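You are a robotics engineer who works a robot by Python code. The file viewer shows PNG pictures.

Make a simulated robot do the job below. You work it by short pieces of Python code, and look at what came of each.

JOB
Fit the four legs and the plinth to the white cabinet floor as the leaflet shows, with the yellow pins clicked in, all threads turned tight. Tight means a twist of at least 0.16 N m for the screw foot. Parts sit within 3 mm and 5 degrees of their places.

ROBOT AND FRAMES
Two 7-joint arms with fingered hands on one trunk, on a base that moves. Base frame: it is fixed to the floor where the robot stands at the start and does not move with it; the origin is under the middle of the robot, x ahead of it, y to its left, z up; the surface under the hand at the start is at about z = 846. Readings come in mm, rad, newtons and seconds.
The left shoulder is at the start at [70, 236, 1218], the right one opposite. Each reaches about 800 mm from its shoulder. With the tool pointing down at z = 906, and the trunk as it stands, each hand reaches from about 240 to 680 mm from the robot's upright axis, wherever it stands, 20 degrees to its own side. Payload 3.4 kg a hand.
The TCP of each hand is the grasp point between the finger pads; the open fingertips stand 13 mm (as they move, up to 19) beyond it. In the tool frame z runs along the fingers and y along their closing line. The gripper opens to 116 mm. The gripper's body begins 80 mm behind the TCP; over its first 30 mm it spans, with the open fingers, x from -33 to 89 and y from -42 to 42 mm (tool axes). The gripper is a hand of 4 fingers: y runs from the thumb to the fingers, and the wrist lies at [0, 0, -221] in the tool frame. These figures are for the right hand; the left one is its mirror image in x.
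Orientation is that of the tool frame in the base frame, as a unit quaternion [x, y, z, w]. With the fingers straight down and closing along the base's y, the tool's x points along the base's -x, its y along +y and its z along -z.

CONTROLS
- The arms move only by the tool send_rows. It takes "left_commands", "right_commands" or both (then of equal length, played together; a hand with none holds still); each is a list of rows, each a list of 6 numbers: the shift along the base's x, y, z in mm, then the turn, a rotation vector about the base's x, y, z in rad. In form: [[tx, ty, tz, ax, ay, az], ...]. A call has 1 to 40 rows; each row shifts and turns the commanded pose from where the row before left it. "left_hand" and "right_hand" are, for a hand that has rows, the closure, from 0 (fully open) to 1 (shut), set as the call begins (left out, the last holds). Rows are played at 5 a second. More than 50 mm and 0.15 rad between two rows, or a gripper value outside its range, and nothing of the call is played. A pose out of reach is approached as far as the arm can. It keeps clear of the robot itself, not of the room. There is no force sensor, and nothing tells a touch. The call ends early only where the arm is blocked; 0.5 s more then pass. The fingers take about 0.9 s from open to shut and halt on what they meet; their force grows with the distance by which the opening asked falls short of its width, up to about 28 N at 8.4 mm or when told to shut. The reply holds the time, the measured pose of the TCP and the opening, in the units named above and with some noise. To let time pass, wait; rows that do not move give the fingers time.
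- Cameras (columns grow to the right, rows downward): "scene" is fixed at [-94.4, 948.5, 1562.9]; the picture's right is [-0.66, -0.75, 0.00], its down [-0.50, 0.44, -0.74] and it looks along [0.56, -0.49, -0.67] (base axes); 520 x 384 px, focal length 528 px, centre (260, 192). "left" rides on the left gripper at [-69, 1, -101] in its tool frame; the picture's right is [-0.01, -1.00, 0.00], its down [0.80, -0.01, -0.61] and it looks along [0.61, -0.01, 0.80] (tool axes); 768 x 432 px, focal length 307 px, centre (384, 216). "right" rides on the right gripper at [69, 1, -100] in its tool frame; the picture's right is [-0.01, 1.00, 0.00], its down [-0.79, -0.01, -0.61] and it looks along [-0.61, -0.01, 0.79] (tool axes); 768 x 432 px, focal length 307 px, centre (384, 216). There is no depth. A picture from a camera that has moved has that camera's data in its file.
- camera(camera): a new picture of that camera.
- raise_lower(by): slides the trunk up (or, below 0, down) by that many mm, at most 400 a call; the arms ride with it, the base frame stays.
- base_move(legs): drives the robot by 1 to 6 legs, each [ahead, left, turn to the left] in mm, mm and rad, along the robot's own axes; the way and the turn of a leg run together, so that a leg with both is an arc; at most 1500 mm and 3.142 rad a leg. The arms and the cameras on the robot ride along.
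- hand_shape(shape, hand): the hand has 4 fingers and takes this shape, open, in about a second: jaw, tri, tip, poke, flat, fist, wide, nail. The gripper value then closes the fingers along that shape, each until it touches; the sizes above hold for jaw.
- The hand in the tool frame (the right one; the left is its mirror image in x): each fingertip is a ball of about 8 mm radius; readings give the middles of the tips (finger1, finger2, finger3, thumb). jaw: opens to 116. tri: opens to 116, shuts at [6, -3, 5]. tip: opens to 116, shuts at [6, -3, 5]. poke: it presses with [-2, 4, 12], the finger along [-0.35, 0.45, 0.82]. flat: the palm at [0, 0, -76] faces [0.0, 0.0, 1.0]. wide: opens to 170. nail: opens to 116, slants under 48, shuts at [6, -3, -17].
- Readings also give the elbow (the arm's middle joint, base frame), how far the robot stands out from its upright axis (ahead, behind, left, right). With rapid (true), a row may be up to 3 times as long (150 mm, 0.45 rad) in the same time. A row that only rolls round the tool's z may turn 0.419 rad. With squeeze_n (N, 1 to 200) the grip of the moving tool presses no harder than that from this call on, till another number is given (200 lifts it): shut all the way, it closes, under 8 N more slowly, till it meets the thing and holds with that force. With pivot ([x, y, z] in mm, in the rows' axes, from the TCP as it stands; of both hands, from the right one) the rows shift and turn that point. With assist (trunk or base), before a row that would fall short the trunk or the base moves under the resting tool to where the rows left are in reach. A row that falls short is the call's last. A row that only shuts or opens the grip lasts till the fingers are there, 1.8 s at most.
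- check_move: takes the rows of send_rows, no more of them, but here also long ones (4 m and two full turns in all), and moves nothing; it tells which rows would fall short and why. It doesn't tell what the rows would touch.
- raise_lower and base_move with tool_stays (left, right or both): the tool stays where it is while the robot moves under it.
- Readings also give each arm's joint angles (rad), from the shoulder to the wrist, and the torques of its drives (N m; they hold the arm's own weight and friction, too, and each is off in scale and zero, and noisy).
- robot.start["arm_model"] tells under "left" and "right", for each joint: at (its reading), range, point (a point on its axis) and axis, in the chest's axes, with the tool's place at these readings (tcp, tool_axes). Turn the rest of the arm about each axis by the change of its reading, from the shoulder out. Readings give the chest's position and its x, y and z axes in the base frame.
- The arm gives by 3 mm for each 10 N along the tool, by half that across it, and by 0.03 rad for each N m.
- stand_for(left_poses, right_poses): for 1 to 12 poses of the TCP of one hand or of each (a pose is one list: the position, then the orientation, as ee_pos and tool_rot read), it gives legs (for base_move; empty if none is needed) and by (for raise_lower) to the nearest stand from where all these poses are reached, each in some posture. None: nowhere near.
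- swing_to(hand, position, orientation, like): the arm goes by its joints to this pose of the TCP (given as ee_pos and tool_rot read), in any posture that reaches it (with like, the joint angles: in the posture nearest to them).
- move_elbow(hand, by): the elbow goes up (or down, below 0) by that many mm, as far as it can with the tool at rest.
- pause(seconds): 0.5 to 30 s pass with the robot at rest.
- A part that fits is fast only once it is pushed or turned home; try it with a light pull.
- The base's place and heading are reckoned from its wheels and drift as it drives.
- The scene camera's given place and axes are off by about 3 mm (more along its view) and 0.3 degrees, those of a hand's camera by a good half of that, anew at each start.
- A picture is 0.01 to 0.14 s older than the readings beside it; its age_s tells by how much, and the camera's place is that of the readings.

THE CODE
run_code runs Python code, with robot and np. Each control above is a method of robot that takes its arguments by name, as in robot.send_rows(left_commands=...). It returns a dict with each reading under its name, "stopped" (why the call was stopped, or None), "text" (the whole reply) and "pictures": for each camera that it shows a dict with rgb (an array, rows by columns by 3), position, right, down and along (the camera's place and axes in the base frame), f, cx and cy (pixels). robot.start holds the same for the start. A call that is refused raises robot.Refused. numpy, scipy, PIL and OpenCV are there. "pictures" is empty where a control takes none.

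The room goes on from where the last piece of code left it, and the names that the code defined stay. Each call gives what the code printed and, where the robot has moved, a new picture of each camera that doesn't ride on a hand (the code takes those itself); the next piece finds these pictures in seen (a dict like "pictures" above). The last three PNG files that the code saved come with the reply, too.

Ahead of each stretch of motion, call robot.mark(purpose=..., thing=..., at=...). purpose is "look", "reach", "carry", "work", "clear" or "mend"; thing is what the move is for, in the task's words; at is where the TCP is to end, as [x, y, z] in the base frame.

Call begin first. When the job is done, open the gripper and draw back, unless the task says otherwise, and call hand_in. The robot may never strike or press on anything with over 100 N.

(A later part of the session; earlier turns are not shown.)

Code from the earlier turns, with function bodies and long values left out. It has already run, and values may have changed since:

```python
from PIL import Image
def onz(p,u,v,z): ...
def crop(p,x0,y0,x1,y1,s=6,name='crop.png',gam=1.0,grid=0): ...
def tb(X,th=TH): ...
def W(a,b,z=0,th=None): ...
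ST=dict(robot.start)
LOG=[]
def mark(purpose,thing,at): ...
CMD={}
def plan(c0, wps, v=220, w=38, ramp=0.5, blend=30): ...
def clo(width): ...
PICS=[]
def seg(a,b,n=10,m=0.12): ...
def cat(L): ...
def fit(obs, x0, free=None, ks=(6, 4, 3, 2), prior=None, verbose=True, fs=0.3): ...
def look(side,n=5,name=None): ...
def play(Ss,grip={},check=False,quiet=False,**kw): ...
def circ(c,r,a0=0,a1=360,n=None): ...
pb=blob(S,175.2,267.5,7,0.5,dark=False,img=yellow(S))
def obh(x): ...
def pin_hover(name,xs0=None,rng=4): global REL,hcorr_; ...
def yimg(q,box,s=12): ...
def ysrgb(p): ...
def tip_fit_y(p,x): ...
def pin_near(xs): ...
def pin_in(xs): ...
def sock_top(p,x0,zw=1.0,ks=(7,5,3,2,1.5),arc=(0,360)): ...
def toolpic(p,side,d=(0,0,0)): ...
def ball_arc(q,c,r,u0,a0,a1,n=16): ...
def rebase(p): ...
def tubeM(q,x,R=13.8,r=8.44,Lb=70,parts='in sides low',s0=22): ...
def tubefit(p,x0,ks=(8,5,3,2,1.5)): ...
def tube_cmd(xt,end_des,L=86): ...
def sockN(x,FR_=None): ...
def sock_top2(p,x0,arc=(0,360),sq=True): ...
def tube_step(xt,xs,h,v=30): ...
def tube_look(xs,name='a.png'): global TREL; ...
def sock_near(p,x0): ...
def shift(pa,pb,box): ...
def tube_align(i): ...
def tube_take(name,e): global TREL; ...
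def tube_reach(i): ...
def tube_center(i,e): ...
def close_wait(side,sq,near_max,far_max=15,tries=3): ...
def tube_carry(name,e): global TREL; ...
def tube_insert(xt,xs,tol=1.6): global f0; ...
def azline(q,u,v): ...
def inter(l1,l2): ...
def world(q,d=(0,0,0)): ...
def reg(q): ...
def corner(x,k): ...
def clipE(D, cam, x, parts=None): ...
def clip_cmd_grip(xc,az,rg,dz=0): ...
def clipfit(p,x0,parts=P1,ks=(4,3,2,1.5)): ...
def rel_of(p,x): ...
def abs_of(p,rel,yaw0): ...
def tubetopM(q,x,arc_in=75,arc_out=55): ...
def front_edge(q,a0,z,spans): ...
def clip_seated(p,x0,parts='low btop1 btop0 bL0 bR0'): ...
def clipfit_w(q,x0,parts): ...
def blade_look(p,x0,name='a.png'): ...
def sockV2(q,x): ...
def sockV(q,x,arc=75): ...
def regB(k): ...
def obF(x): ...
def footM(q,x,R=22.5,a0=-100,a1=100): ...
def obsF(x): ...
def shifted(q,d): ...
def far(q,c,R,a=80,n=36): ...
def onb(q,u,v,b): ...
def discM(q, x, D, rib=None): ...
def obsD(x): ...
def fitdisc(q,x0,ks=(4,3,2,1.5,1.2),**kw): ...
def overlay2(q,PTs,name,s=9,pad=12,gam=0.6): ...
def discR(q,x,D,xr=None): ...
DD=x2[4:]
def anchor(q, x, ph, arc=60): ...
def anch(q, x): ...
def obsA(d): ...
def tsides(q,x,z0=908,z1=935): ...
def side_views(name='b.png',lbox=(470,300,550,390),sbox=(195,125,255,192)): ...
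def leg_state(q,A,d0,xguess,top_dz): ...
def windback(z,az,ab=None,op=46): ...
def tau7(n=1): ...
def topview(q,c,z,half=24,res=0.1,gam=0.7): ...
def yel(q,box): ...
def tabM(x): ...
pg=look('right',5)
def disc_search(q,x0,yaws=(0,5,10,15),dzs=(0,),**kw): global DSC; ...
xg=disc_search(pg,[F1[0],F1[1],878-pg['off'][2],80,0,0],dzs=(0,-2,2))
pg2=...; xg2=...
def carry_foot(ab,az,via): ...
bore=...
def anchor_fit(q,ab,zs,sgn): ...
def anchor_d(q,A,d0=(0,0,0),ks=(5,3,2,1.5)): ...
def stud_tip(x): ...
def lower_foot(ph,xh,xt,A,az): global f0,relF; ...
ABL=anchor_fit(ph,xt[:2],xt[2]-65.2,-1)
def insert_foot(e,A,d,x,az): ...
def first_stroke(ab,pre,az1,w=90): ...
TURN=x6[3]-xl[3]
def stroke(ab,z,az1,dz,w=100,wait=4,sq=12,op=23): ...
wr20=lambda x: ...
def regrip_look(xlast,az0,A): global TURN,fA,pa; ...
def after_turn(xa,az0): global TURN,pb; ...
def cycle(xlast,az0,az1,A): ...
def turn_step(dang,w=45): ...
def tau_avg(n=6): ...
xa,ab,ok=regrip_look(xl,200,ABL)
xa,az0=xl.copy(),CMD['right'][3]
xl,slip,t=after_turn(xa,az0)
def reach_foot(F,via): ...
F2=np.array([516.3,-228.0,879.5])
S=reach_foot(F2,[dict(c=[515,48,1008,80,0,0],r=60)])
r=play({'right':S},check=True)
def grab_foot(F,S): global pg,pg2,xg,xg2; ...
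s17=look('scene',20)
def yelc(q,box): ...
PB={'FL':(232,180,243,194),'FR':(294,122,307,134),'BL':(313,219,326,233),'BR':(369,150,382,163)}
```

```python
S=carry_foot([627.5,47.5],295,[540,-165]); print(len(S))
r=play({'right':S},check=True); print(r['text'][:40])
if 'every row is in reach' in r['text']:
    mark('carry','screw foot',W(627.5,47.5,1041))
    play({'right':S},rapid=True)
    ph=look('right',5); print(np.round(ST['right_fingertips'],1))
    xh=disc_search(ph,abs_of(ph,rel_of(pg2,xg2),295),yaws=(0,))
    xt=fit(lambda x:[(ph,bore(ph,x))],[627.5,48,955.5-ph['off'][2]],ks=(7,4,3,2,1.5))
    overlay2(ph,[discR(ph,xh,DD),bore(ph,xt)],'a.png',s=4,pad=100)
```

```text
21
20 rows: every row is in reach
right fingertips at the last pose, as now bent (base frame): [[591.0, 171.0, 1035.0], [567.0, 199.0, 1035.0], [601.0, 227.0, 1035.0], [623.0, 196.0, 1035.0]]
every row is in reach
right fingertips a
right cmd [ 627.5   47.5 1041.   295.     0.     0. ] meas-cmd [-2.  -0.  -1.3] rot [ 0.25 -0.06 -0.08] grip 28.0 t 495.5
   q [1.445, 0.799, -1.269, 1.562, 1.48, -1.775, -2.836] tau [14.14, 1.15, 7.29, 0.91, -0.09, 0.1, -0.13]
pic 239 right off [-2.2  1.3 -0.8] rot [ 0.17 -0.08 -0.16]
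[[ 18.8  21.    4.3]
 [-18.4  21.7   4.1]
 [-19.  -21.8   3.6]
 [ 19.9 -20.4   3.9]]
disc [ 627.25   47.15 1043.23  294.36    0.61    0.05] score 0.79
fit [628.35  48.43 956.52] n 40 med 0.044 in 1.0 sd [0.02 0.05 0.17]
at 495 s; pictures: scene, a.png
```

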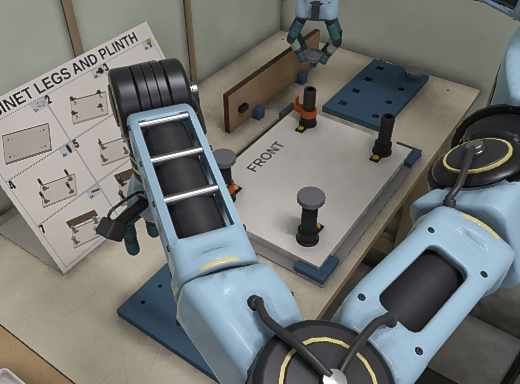

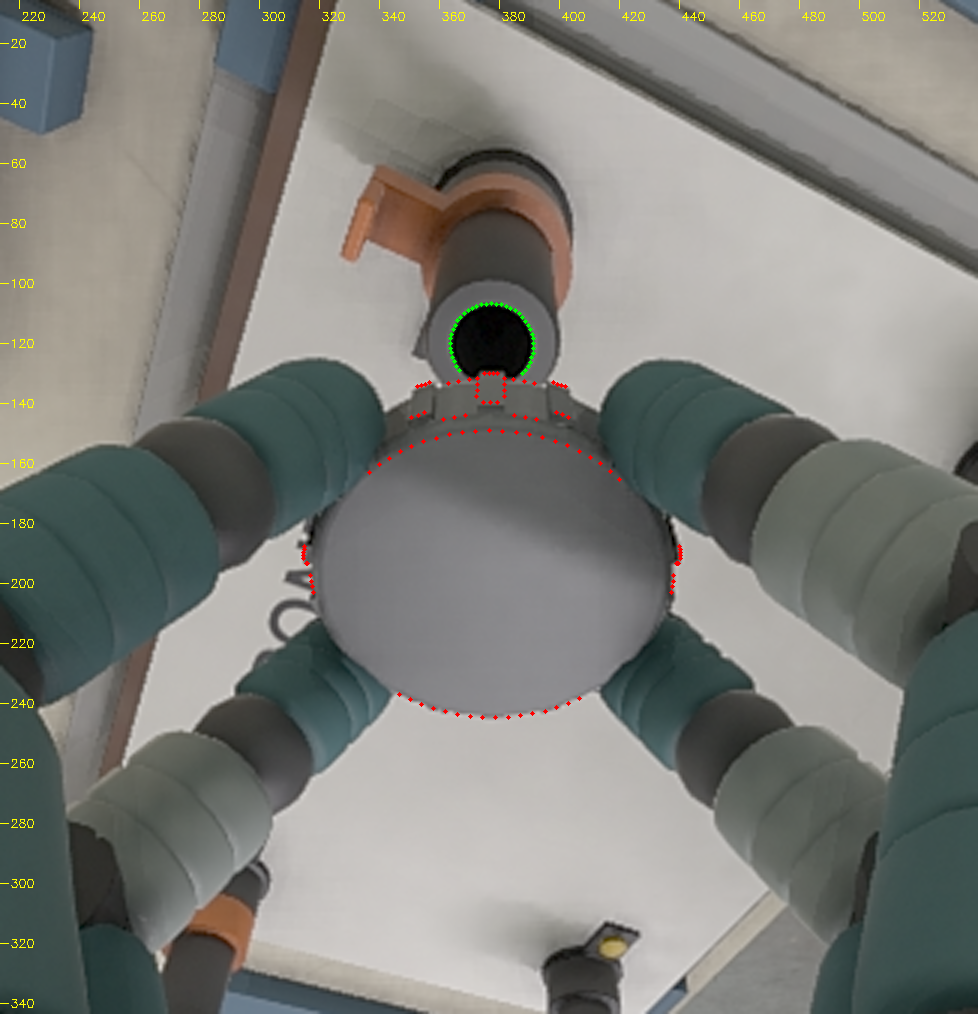

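```python
anch_pin=anch
def anch_edge(q,x):
    v=q['position']-np.array(x[:3]); a=np.degrees(np.arctan2(v[1],v[0])); zb=x[2]-23.0
    L=[circ(np.array(x[:3])-[0,0,20],21.1,a-ARC[0],a+ARC[1],22)]
    L+=[seg([x[3],x[1]+SPAN[0],zb],[x[3],x[1]+SPAN[1],zb],14),seg([x[0]+SPAN[2],x[4],zb],[x[0]+SPAN[3],x[4],zb],14)]
    return cat(L)
anch=anch_edge; ARC=(55,35); SPAN=(-35,25,-70,10)
zb=xt[2]-65.2-23
print(onz(ph,305,60,zb),onz(ph,470,45,zb))
AFR=fit(lambda x:[(ph,anch(ph,x))],[xt[0],xt[1],xt[2]-65.2,onz(ph,305,70,zb)[0],onz(ph,470,47,zb)[1],0,0],free=[0,1,3,4],ks=(4,3,2,1.5))
overlay2(ph,[anch(ph,AFR)],'b.png',s=6,pad=20)
p5,d5,x5,e5=lower_foot(ph,xh,xt,AFR,295)
overlay2(p5,[discR(p5,x5,DD),anch(p5,AFR+np.r_[d5,d5[:2],0,0])],'a.png',s=5,pad=30)
s5=look('scene',10); crop(s5,280,55,340,125,s=12,name='c.png',gam=0.7,grid=10)
```

```text
[689.298  57.677 868.323] [575.195  -5.719 868.323]
fit [628.31  48.39 891.32 685.07  -2.29   0.     0.  ] n 50 med 0.121 in 0.98 sd [0.08 0.04 0.04 0.06]
right cmd [628.62  48.42 992.29 295.     0.     0.  ] meas-cmd [-0.8  0.1 -1.1] rot [-0.16 -0.02  0.18] grip 28.1 t 497.2
   q [1.363, 0.798, -1.302, 1.562, 1.419, -1.688, -2.845] tau [13.54, 1.22, 7.13, 0.9, -0.04, 0.11, -0.1]
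pic 240 right off [-1.6  0.9 -0.7] rot [-0.21 -0.05  0.09]
fit [-0.29 -0.52 -1.04] n 50 med 0.11 in 1.0 sd [0.04 0.04 0.25]
bore - tip [-0.27 -0.31 -5.54]
at 497 s; pictures: scene, b.png, a.png, c.png
```

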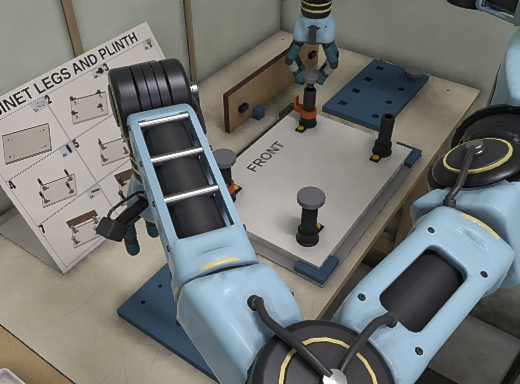

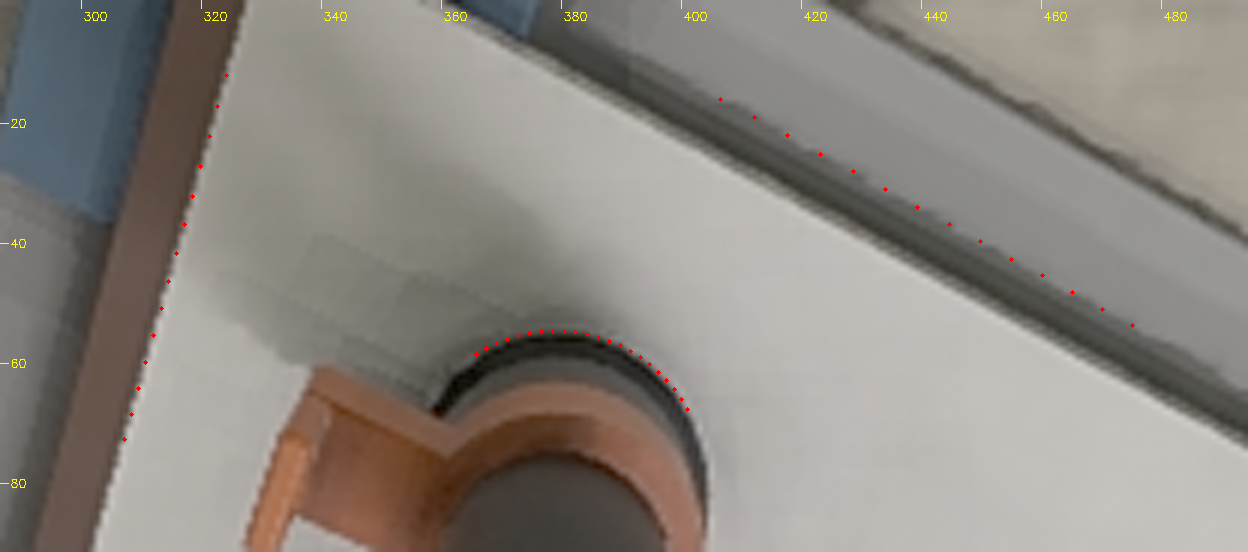

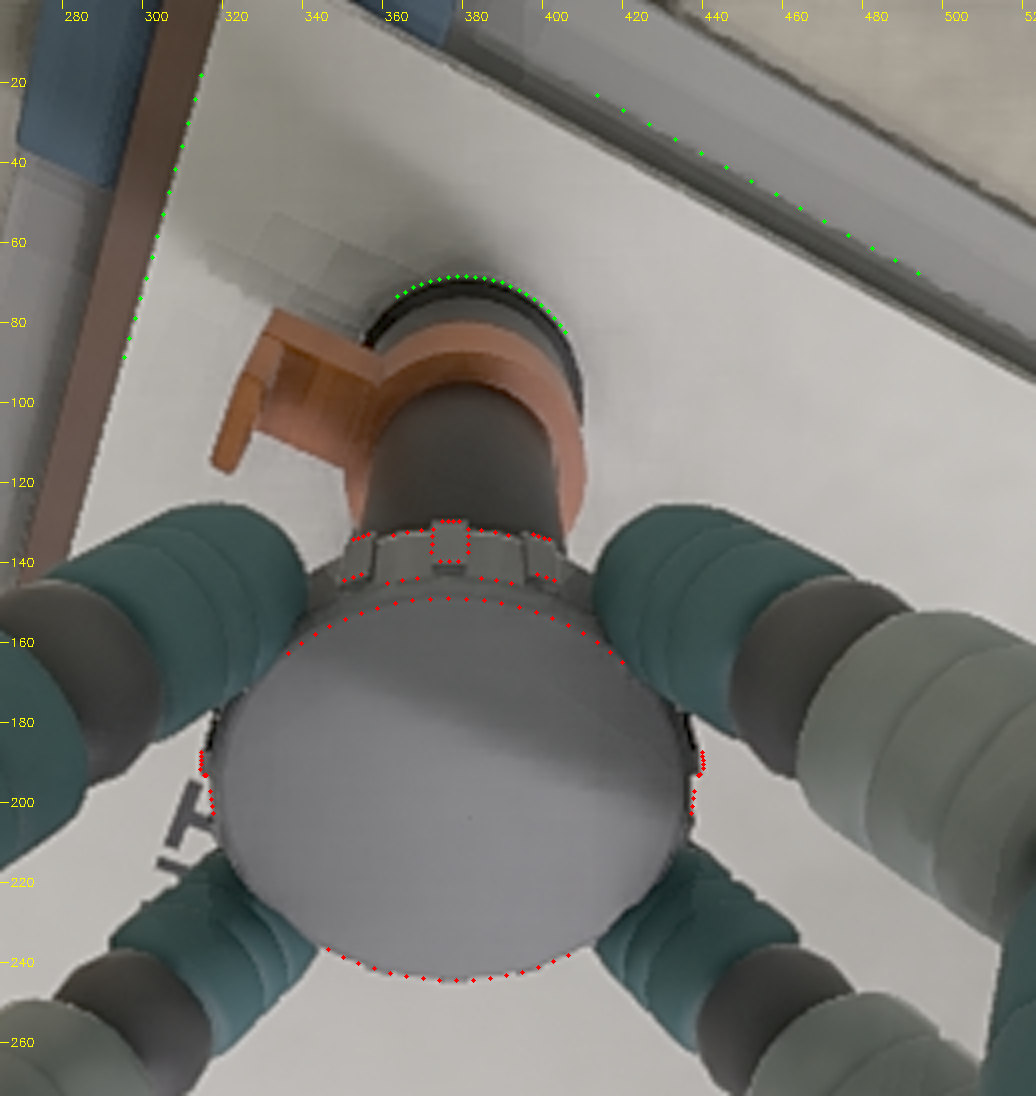

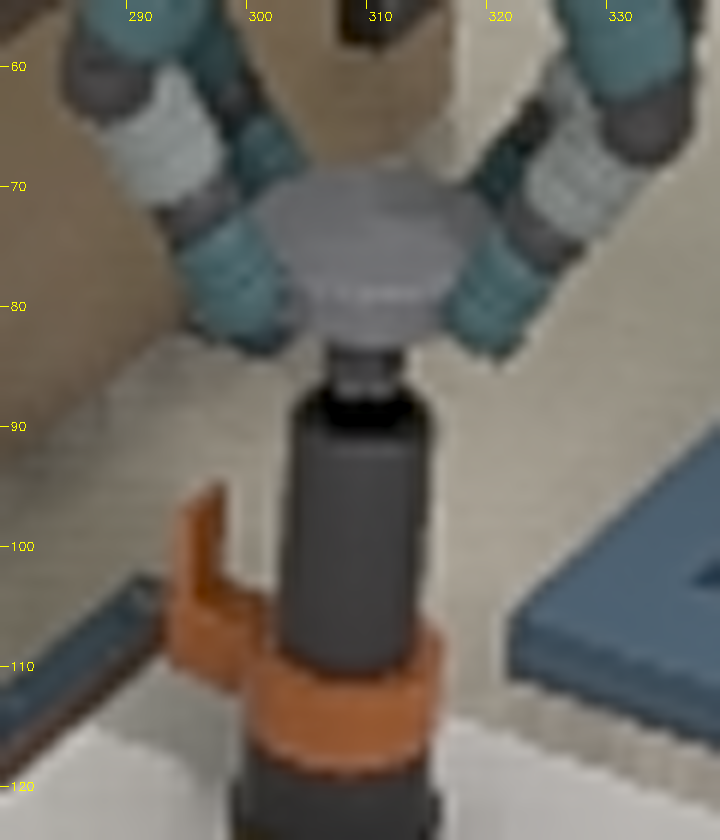

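```python
p6,d6,x6,h6,F6=insert_foot(e5,AFR,d5,x5,295)
if h6<94.5 and F6[2]>-9:
    pre=float(np.clip((5+F6[2])*0.5,0,2))
    q7_,xl=first_stroke(CMD['right'][:2]-0.6*(x6[:2]-AFR[:2]-d6[:2]),pre,-33)
    TURN=x6[3]-xl[3]; print('turned',TURN)
    crop(q7_,260,20,500,260,s=4,name='a.png',gam=0.6,grid=20)
```

```text
right cmd [628.35  48.12 978.84 295.     0.     0.  ] meas-cmd [-0.5  0.6  1.6] rot [-0.25  0.06  0.18] grip 28.1 t 499.1
   q [1.342, 0.794, -1.309, 1.553, 1.405, -1.665, -2.85] tau [9.66, 0.68, 4.08, 1.08, 0.02, 0.34, -0.1]
pic 242 right off [-1.6  0.8  1.1] rot [-0.27 -0.02  0.12]
fit [-0.32 -1.14 -4.09] n 49 med 0.137 in 0.98 sd [0.05 0.05 0.3 ]
disc [628.45  47.83 981.81 294.69   0.06   0.19] score 0.79
F [ 0.5  1.1 -9.1] disc top over socket top 94.58 disc - socket [0.45 0.58] top meas 982.9
at 499 s; pictures: scene
```

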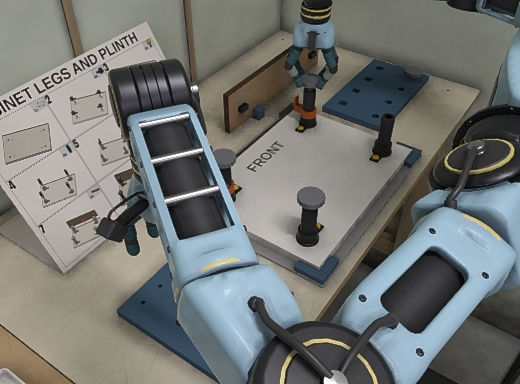

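```python
q7_,xl=first_stroke(CMD['right'][:2]-0.6*(x6[:2]-AFR[:2]-d6[:2]),-1.3,-33)
TURN=x6[3]-xl[3]; print('turned',TURN)
crop(q7_,260,20,500,260,s=4,name='b.png',gam=0.6,grid=20)
if xl[2]+q7_['off'][2]<981.5 and abs(tau7())<0.2:
    for k in range(3):
        xl,slip,t=cycle(xl,295,-33,AFR)
        if slip is None or abs(slip)>2 or abs(t)>0.2: break
    crop(pb,260,20,500,260,s=4,name='a.png',gam=0.6,grid=20)
```

```text
right cmd [628.08  47.77 977.41 -33.     0.     0.  ] meas-cmd [-1.   1.8 -0.1] rot [-0.2  -0.16 -0.11] grip 28.7 t 504.6
   q [1.093, 0.719, -0.962, 1.562, 1.199, -1.827, 2.831] tau [11.91, 1.19, 5.44, 0.95, -0.02, 0.04, -0.03]
pic 243 right off [-1.6  1.4 -0.1] rot [-0.13 -0.23 -0.14]
disc [628.05  47.63 980.18 -32.77   0.13   0.35] score 0.82
F [-0.4  0.1 -3.8] tau7 -0.03 top meas 980.1
turned 327.4580068156349
right cmd [628.08  47.77 977.98 295.     0.     0.  ] meas-cmd [-1.8 -0.2 -2.8] rot [-0.28  0.38 -0.18] grip 47.0 t 509.4
   q [1.33, 0.798, -1.293, 1.56, 1.4, -1.676, -2.843] tau [13.48, 1.37, 6.72, 1.06, -0.08, 0.1, -0.1]
pic 244 right off [-2.7  0.6 -2.4] rot [-0.31  0.3  -0.24]
disc [628.3   47.86 982.03 287.43   0.36   0.22] score 0.92
socket [628.78  47.36 891.77] disc top over socket top 90.26 top meas 979.7 turn so far 327.3
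pic 245 right off [-2.3  1.3 -2. ] rot [-0.33 -0.12  0.01]
disc [628.75  47.84 980.8  -39.16  -0.2    0.74] score 0.86
F [0.5 0.5 2.3] tau7 -0.06 slip 1.4 top meas 978.8 TURN 653.8 grip 31.0 t 514.7
right cmd [628.54  47.61 978.6  295.     0.     0.  ] meas-cmd [-2.5  0.7 -3.2] rot [-0.16 -0.02  0.07] grip 45.4 t 519.6
   q [1.344, 0.799, -1.312, 1.56, 1.408, -1.662, -2.848] tau [13.79, 1.1, 7.13, 0.86, -0.12, 0.07, -0.09]
pic 246 right off [-2.3  1.1 -2.7] rot [-0.22  0.01  0.05]
disc [627.73  47.84 980.17 302.98   0.36   0.28] score 0.93
socket [628.01  47.44 892.71] disc top over socket top 87.46 top meas 977.5 turn so far 651.7
pic 247 right off [-0.8  1.  -2.2] rot [ 0.06 -0.06  0.14]
disc [627.27  47.41 977.7  -25.44   0.46  -0.09] score 0.8
F [-0.3  0.  -1. ] tau7 -0.04 slip -0.4 top meas 975.5 TURN 980.1 grip 29.5 t 525.2
right cmd [627.87  47.64 975.5  295.     0.     0.  ] meas-cmd [-1.9  1.1 -1.3] rot [-0.18  0.15 -0.18] grip 46.4 t 530.1
   q [1.312, 0.798, -1.29, 1.564, 1.388, -1.663, -2.845] tau [13.54, 1.6, 7.23, 1.12, -0.01, 0.17, -0.08]
pic 248 right off [-2.3  0.7 -1.4] rot [-0.24  0.11 -0.19]
disc [628.07  47.13 976.86 295.16   0.35  -0.08] score 0.86
socket [628.69  46.62 892.06] disc top over socket top 84.8 top meas 975.5 turn so far 979.5
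pic 249 right off [-2.6  2.1 -2.2] rot [-0.23  0.06 -0.22]
disc [629.06  46.26 974.4  -32.74   0.83   0.46] score 0.89
F [ 0.6 -0.  -0.6] tau7 -0.04 slip 0.1 top meas 972.2 TURN 1307.4 grip 30.2 t 535.3
at 535 s; pictures: scene, b.png, a.png
```

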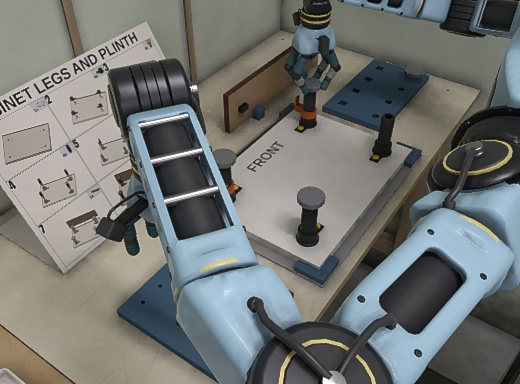

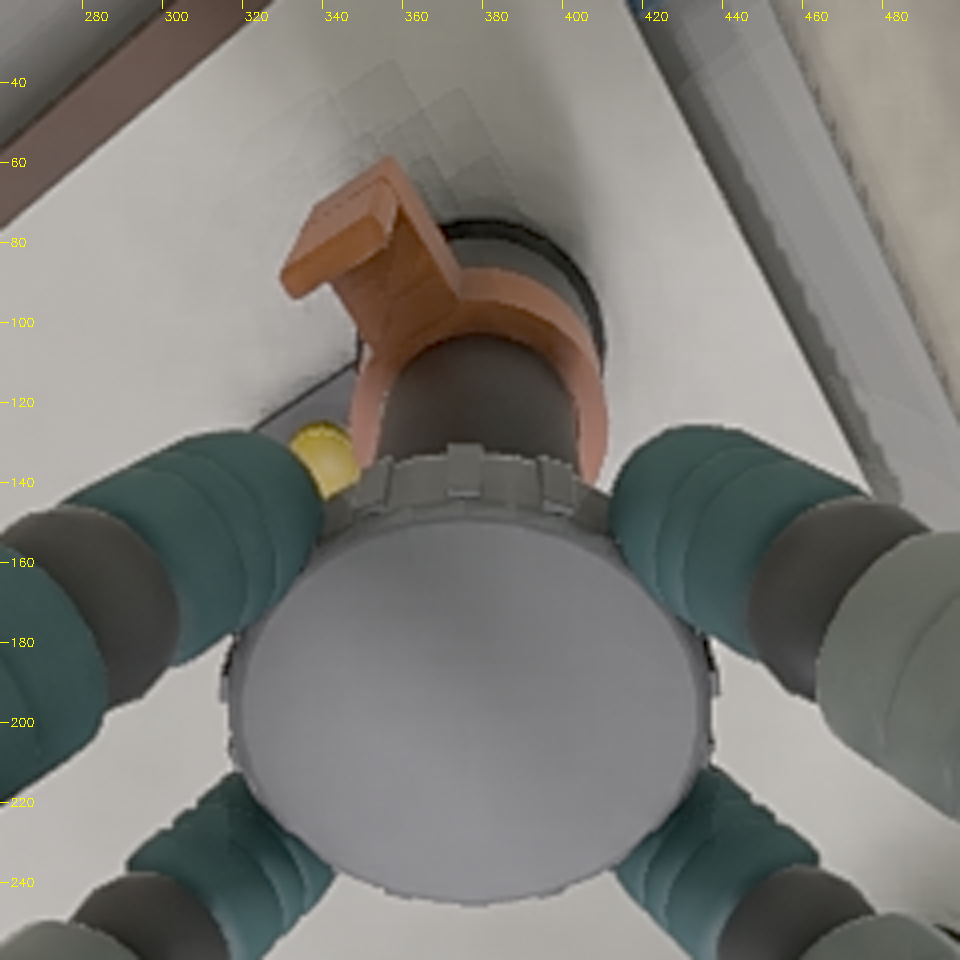

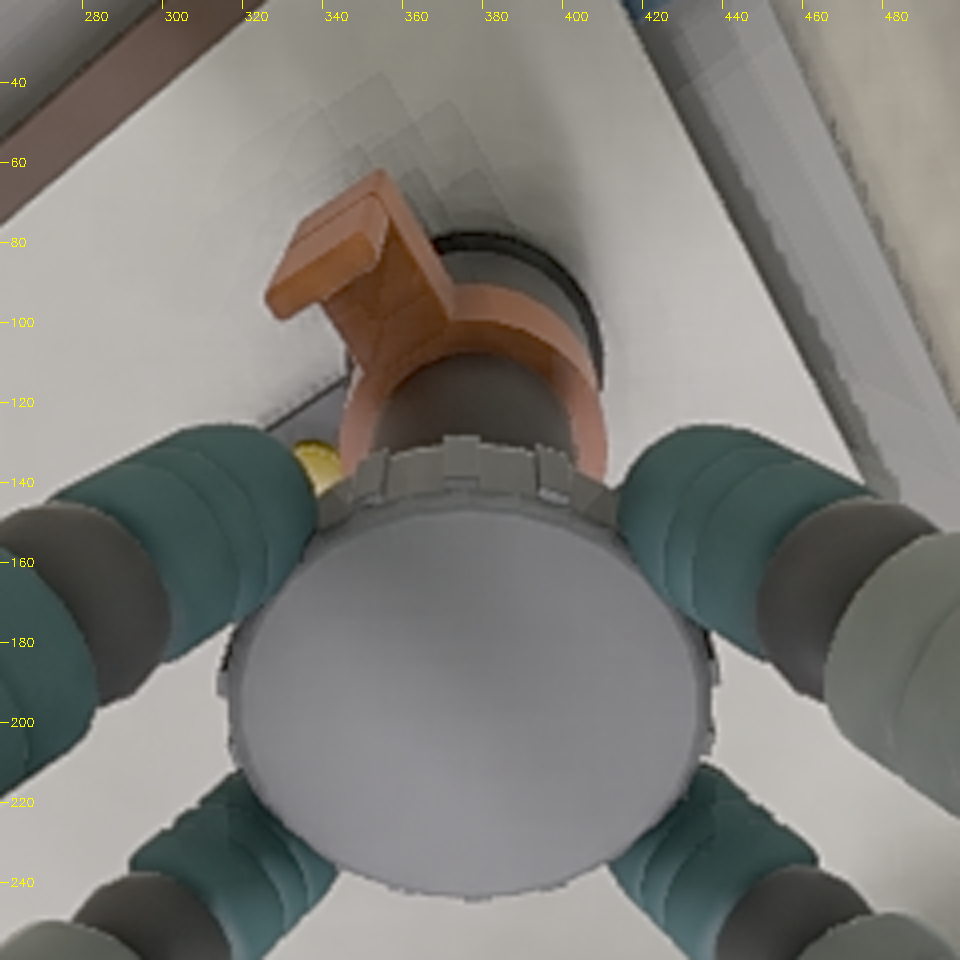

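```python
def finish(xl,azs,T1=1418):
    global TURN,pa,fA
    windback(xl[2]-2.2,azs,ab=CMD['right'][:2]); fA=LOG[-1]
    pa=look('right',5); y=azs+wr20(xl[3]-azs)
    xa=disc_search(pa,[CMD['right'][0],CMD['right'][1],xl[2],y,0,0],yaws=(0,),dzs=(0,-2,2)); TURN-=wr20(xa[3]-xl[3])
    print('top meas',round(xa[2]+pa['off'][2],1),'turn',round(TURN,1))
    if not(DSC>0.6 and np.linalg.norm(xa[:2]-CMD['right'][:2])<3.5): print('odd'); return xa
    stroke(0.6*xa[:2]+0.4*CMD['right'][:2],xa[2]-2.2,azs-(T1-TURN),1.2,w=80)
    xl,slip,t=after_turn(xa,azs)
    for k in range(4):
        if t>0.28 or abs(slip)>4: break
        xa,az0=xl.copy(),CMD['right'][3]; turn_step(20 if t<0.08 else (15 if t<0.2 else 10)); xl,slip,t=after_turn(xa,az0)
    return xl
xl=finish(xl,215)
print(np.round(ST['right_fingertips'],1))
crop(pb,260,20,500,260,s=4,name='a.png',gam=0.6,grid=20)
```

```text
right cmd [628.38  46.87 972.2  215.     0.     0.  ] meas-cmd [-1.2 -0.1 -3.2] rot [ 0.05  0.36 -0.23] grip 45.6 t 539.6
   q [1.279, 0.791, -1.248, 1.553, 1.368, -1.679, -1.461] tau [14.41, 1.12, 7.09, 1.17, -0.08, 0.1, -0.17]
pic 250 right off [-1.6  0.1 -3.4] rot [ 0.02  0.36 -0.23]
disc [626.62  48.04 975.24 207.97  -0.39   0.16] score 0.76
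top meas 971.8 turn 1306.7
pic 251 right off [-2.1  0.9 -3.7] rot [ 0.06  0.16 -0.2 ]
disc [627.54  48.42 975.3   98.28  -0.12   0.24] score 0.72
F [ 0.1 -0.7  0.6] tau7 0.01 slip 1.6 top meas 971.6 TURN 1416.4 grip 30.3 t 542.7
pic 252 right off [-2.2  0.6 -3.6] rot [0.33 0.13 0.13]
disc [627.86  48.42 975.52  80.28   0.44  -0.02] score 0.78
F [ 0.4 -0.8  1.4] tau7 0.12 slip 2.0 top meas 971.9 TURN 1434.4 grip 30.0 t 544.1
pic 253 right off [-2.6  1.3 -3.3] rot [0.32 0.23 0.31]
disc [628.05  48.28 974.82  66.79  -2.2    0.34] score 0.7
F [ 0.9 -0.6 -2.1] tau7 0.21 slip 1.5 top meas 971.5 TURN 1447.9 grip 29.8 t 545.3
pic 254 right off [-2.9  1.8 -3.5] rot [ 0.17 -0.03  1.3 ]
disc [628.21  48.3  975.47  62.87   0.37  -0.05] score 0.7
F [-0.4 -2.  -2.2] tau7 0.52 slip 6.1 top meas 972.0 TURN 1451.8 grip 29.4 t 546.6
[[ 18.3  21.    3.9]
 [-19.4  22.3   3.5]
 [-19.1 -20.3   4.2]
 [ 19.7 -21.2   4.5]]
at 547 s; pictures: scene, a.png
```

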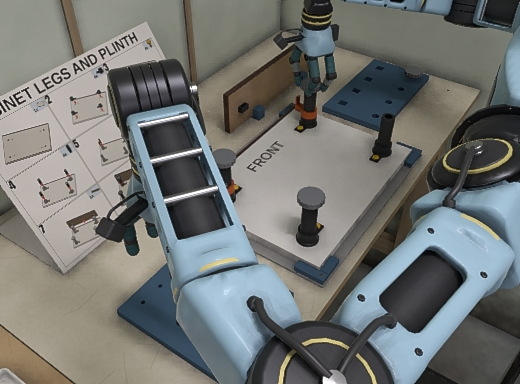

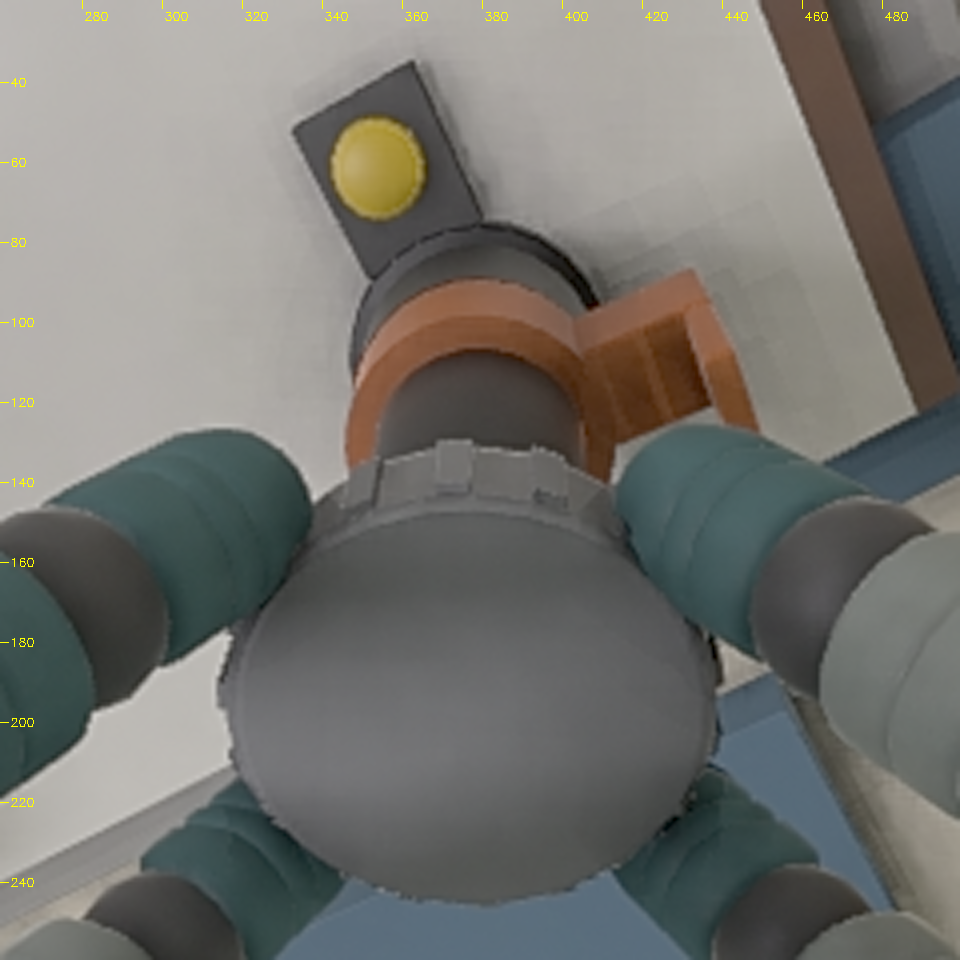

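```python
F3=np.array([516.0,-301.3,879.0])
S=reach_foot(F3,[dict(c=[590,-70,1008,70,0,0],r=60)])
r=play({'right':S},check=True); print(r['text'][:40])
if 'every row is in reach' in r['text']: grab_foot(F3,S)
print(np.round(tb(np.array(ST['right_elbow']))))
s17=look('scene',20)
print({k:yelc(s17,b).tolist() for k,b in PB.items()})
```

```text
17 rows: every row is in reach
right fingertips at the last pose, as now bent (base frame): [[588.0, -143.0, 872.0], [598.0, -180.0, 872.0], [557.0, -190.0, 872.0], [547.0, -153.0, 872.0]]
every row is in reach
right fingertips a
right cmd [ 516.  -301.3  879.    90.     0.     0. ] meas-cmd [-1.2  1.1 -2.9] rot [ 0.39 -0.13 -0.03] grip 54.8 t 552.3
   q [0.782, 1.415, -1.042, 1.267, 1.548, -1.293, -0.176] tau [8.48, 8.34, 6.62, 0.81, 0.06, 0.06, -0.06]
pic 255 right off [-1.7  1.  -2.6] rot [ 0.44 -0.06 -0.12]
disc [ 516.04 -301.3   880.6    90.38   -0.16   -0.4 ] score 0.87
right cmd [ 516.04 -301.3   879.2    90.      0.      0.  ] meas-cmd [-1.2  1.3 -3. ] rot [ 0.39 -0.13 -0.03] grip 31.6 t 553.9
   q [0.782, 1.417, -1.042, 1.269, 1.548, -1.293, -0.176] tau [8.02, 9.13, 6.3, 0.32, 0.05, 0.14, -0.15]
[[ 18.8  22.8   3.7]
 [-19.5  21.9   4.2]
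 [-19.  -22.7   3.3]
 [ 18.6 -21.    4.3]]
pic 256 right off [-1.7  1.2 -2.7] rot [ 0.45 -0.06 -0.12]
disc [ 516.04 -300.59  881.52   88.13   -0.48    0.57] score 0.84
[ 231. -224. 1183.]
{'FL': [236.13, 186.52, 1114.77], 'FR': [300.02, 127.34, 1207.25], 'BL': [318.12, 225.02, 1001.17], 'BR': [375.18, 156.71, 1255.92]}
at 554 s; pictures: scene, a.png
```

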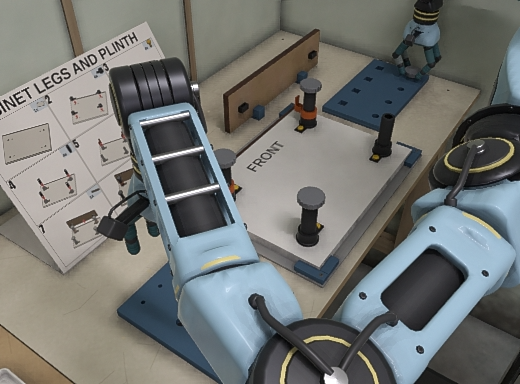

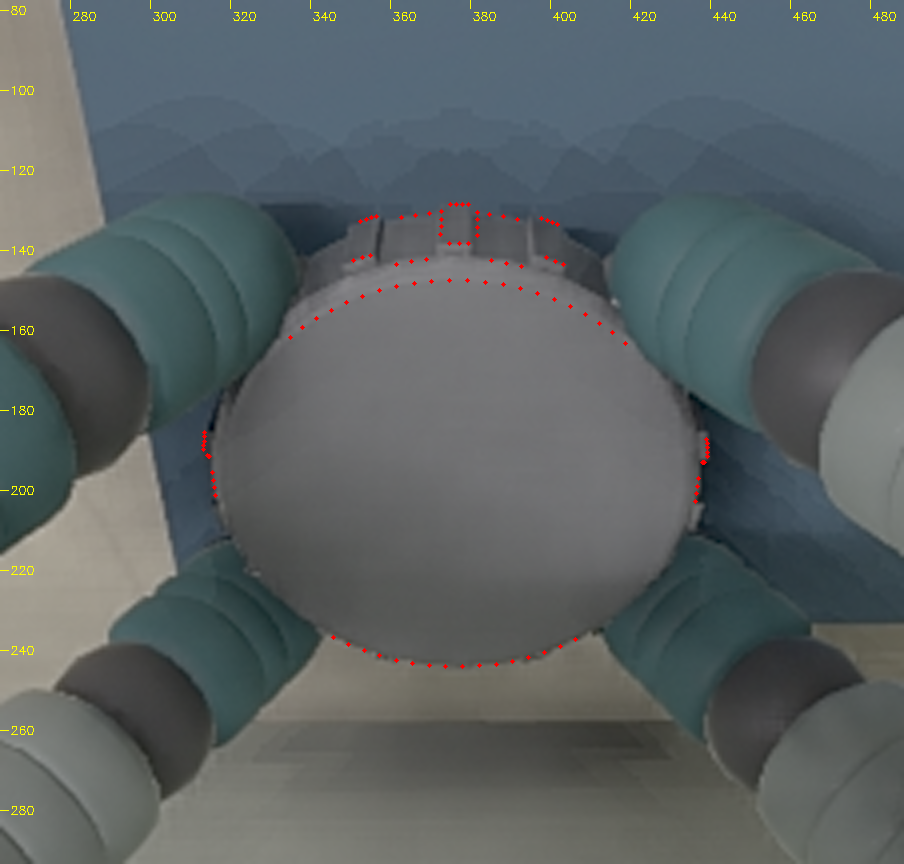

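```python
ims=[topview(world(PICS[i]),[626,79],868,half=22) for i in (250,251,252,253,254)]
Image.fromarray(np.vstack([np.hstack(ims[:3]),np.hstack(ims[3:]+[ims[0]*0])])).save('b.png')
S=carry_foot([443.5,48],312,[502,-235]); print(len(S))
r=play({'right':S},check=True); print(r['text'][:40])
if 'every row is in reach' in r['text']:
    mark('carry','screw foot',W(443.5,48,1041))
    play({'right':S},rapid=True)
    ph=look('right',5); print(np.round(ST['right_fingertips'],1))
    xh=disc_search(ph,abs_of(ph,rel_of(pg2,xg2),312),yaws=(0,))
    xt=fit(lambda x:[(ph,bore(ph,x))],[443.5,48,955.5-ph['off'][2]],ks=(7,4,3,2,1.5))
    overlay2(ph,[discR(ph,xh,DD),bore(ph,xt)],'a.png',s=4,pad=100)
```

```text
22
21 rows: every row is in reach
right fingertips at the last pose, as now bent (base frame): [[421.0, 126.0, 1034.0], [389.0, 147.0, 1034.0], [414.0, 183.0, 1034.0], [445.0, 161.0, 1034.0]]
every row is in reach
right fingertips a
right cmd [ 443.5   48.  1041.   312.     0.     0. ] meas-cmd [-0.1  1.  -3.2] rot [ 0.1  -0.06 -0.08] grip 31.9 t 558.8
   q [1.096, 1.201, -0.92, 2.374, 1.599, -1.829, -2.752] tau [8.78, 2.3, 6.13, 0.17, 0.05, 0.06, -0.03]
pic 258 right off [-0.9  1.3 -2.4] rot [ 0.09 -0.06 -0.12]
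[[ 19.   20.4   3.5]
 [-19.5  21.9   4.2]
 [-19.  -22.7   3.3]
 [ 18.6 -21.    4.3]]
disc [ 443.88   47.78 1042.57  311.71    0.63   -0.15] score 0.79
fit [441.41  48.27 957.42] n 40 med 0.078 in 1.0 sd [0.08 0.09 0.35]
at 559 s; pictures: scene, b.png, a.png
```

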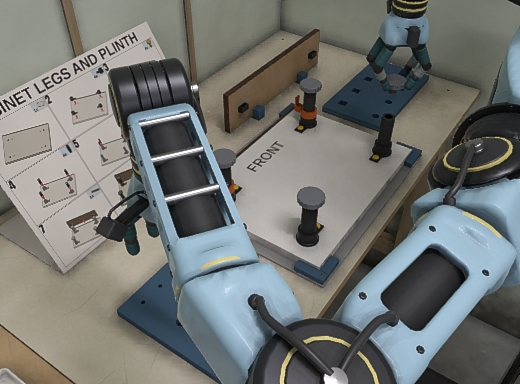

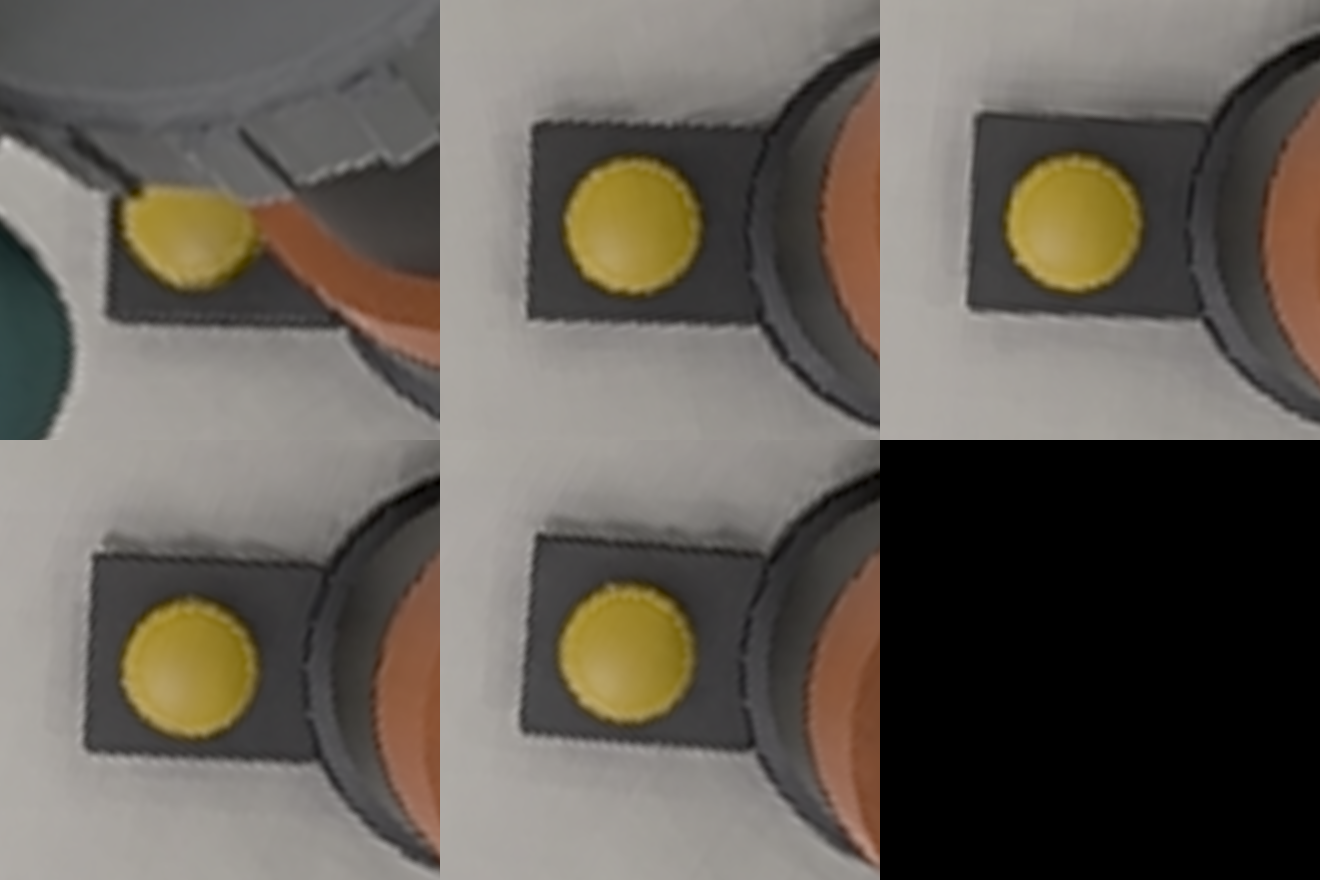

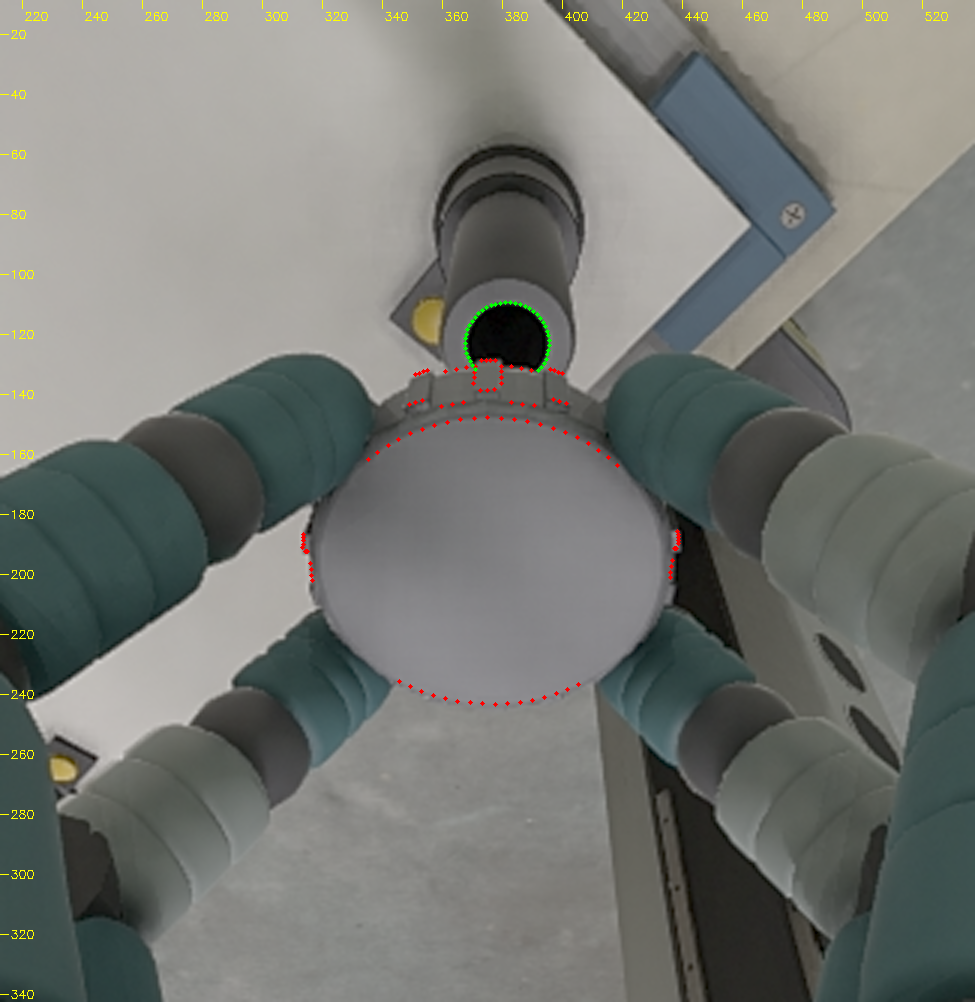

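```python
zb=xt[2]-65.2-23
pts=[onz(ph,*u,zb) for u in ((462.5,84),(433,116),(431,46),(400,10))]; print(np.round(pts,1))
ARC=(55,55); SPAN=(pts[0][1]-xt[1]+2,pts[0][1]-xt[1]+30,pts[0][0]-xt[0]+2,pts[0][0]-xt[0]+36)
ABR=fit(lambda x:[(ph,anch(ph,x))],[xt[0],xt[1],xt[2]-65.2,pts[0][0],pts[0][1],0,0],free=[0,1,3,4],ks=(4,3,2,1.5))
p5,d5,x5,e5=lower_foot(ph,xh,xt,ABR,316)
overlay2(p5,[discR(p5,x5,DD),anch(p5,ABR+np.r_[d5,d5[:2],0,0])],'a.png',s=5,pad=30)
s5=look('scene',10); crop(s5,358,80,418,160,s=12,name='c.png',gam=0.7,grid=10)
```

```text
[[391.4   4.  869.2]
 [390.1  38.6 869.2]
 [431.6   2.  869.2]
 [465.7   1.  869.2]]
fit [441.54  47.98 892.22 391.56   3.56   0.     0.  ] n 50 med 0.061 in 0.96 sd [0.03 0.03 0.02 0.02]
right cmd [440.94  48.12 993.85 316.     0.     0.  ] meas-cmd [-0.8  2.  -3.6] rot [-0.37 -0.19 -0.02] grip 31.2 t 561.2
   q [0.986, 1.23, -0.993, 2.402, 1.454, -1.723, -2.838] tau [7.82, 3.34, 5.64, 1.16, -0.1, 0.18, -0.13]
pic 259 right off [-0.9  1.9 -3.2] rot [-0.29 -0.19 -0.06]
fit [ 1.3  -0.57 -0.25] n 48 med 0.06 in 0.96 sd [0.04 0.01 0.12]
bore - tip [ 1.24 -0.38 -4.75]
at 561 s; pictures: scene, a.png, c.png
```

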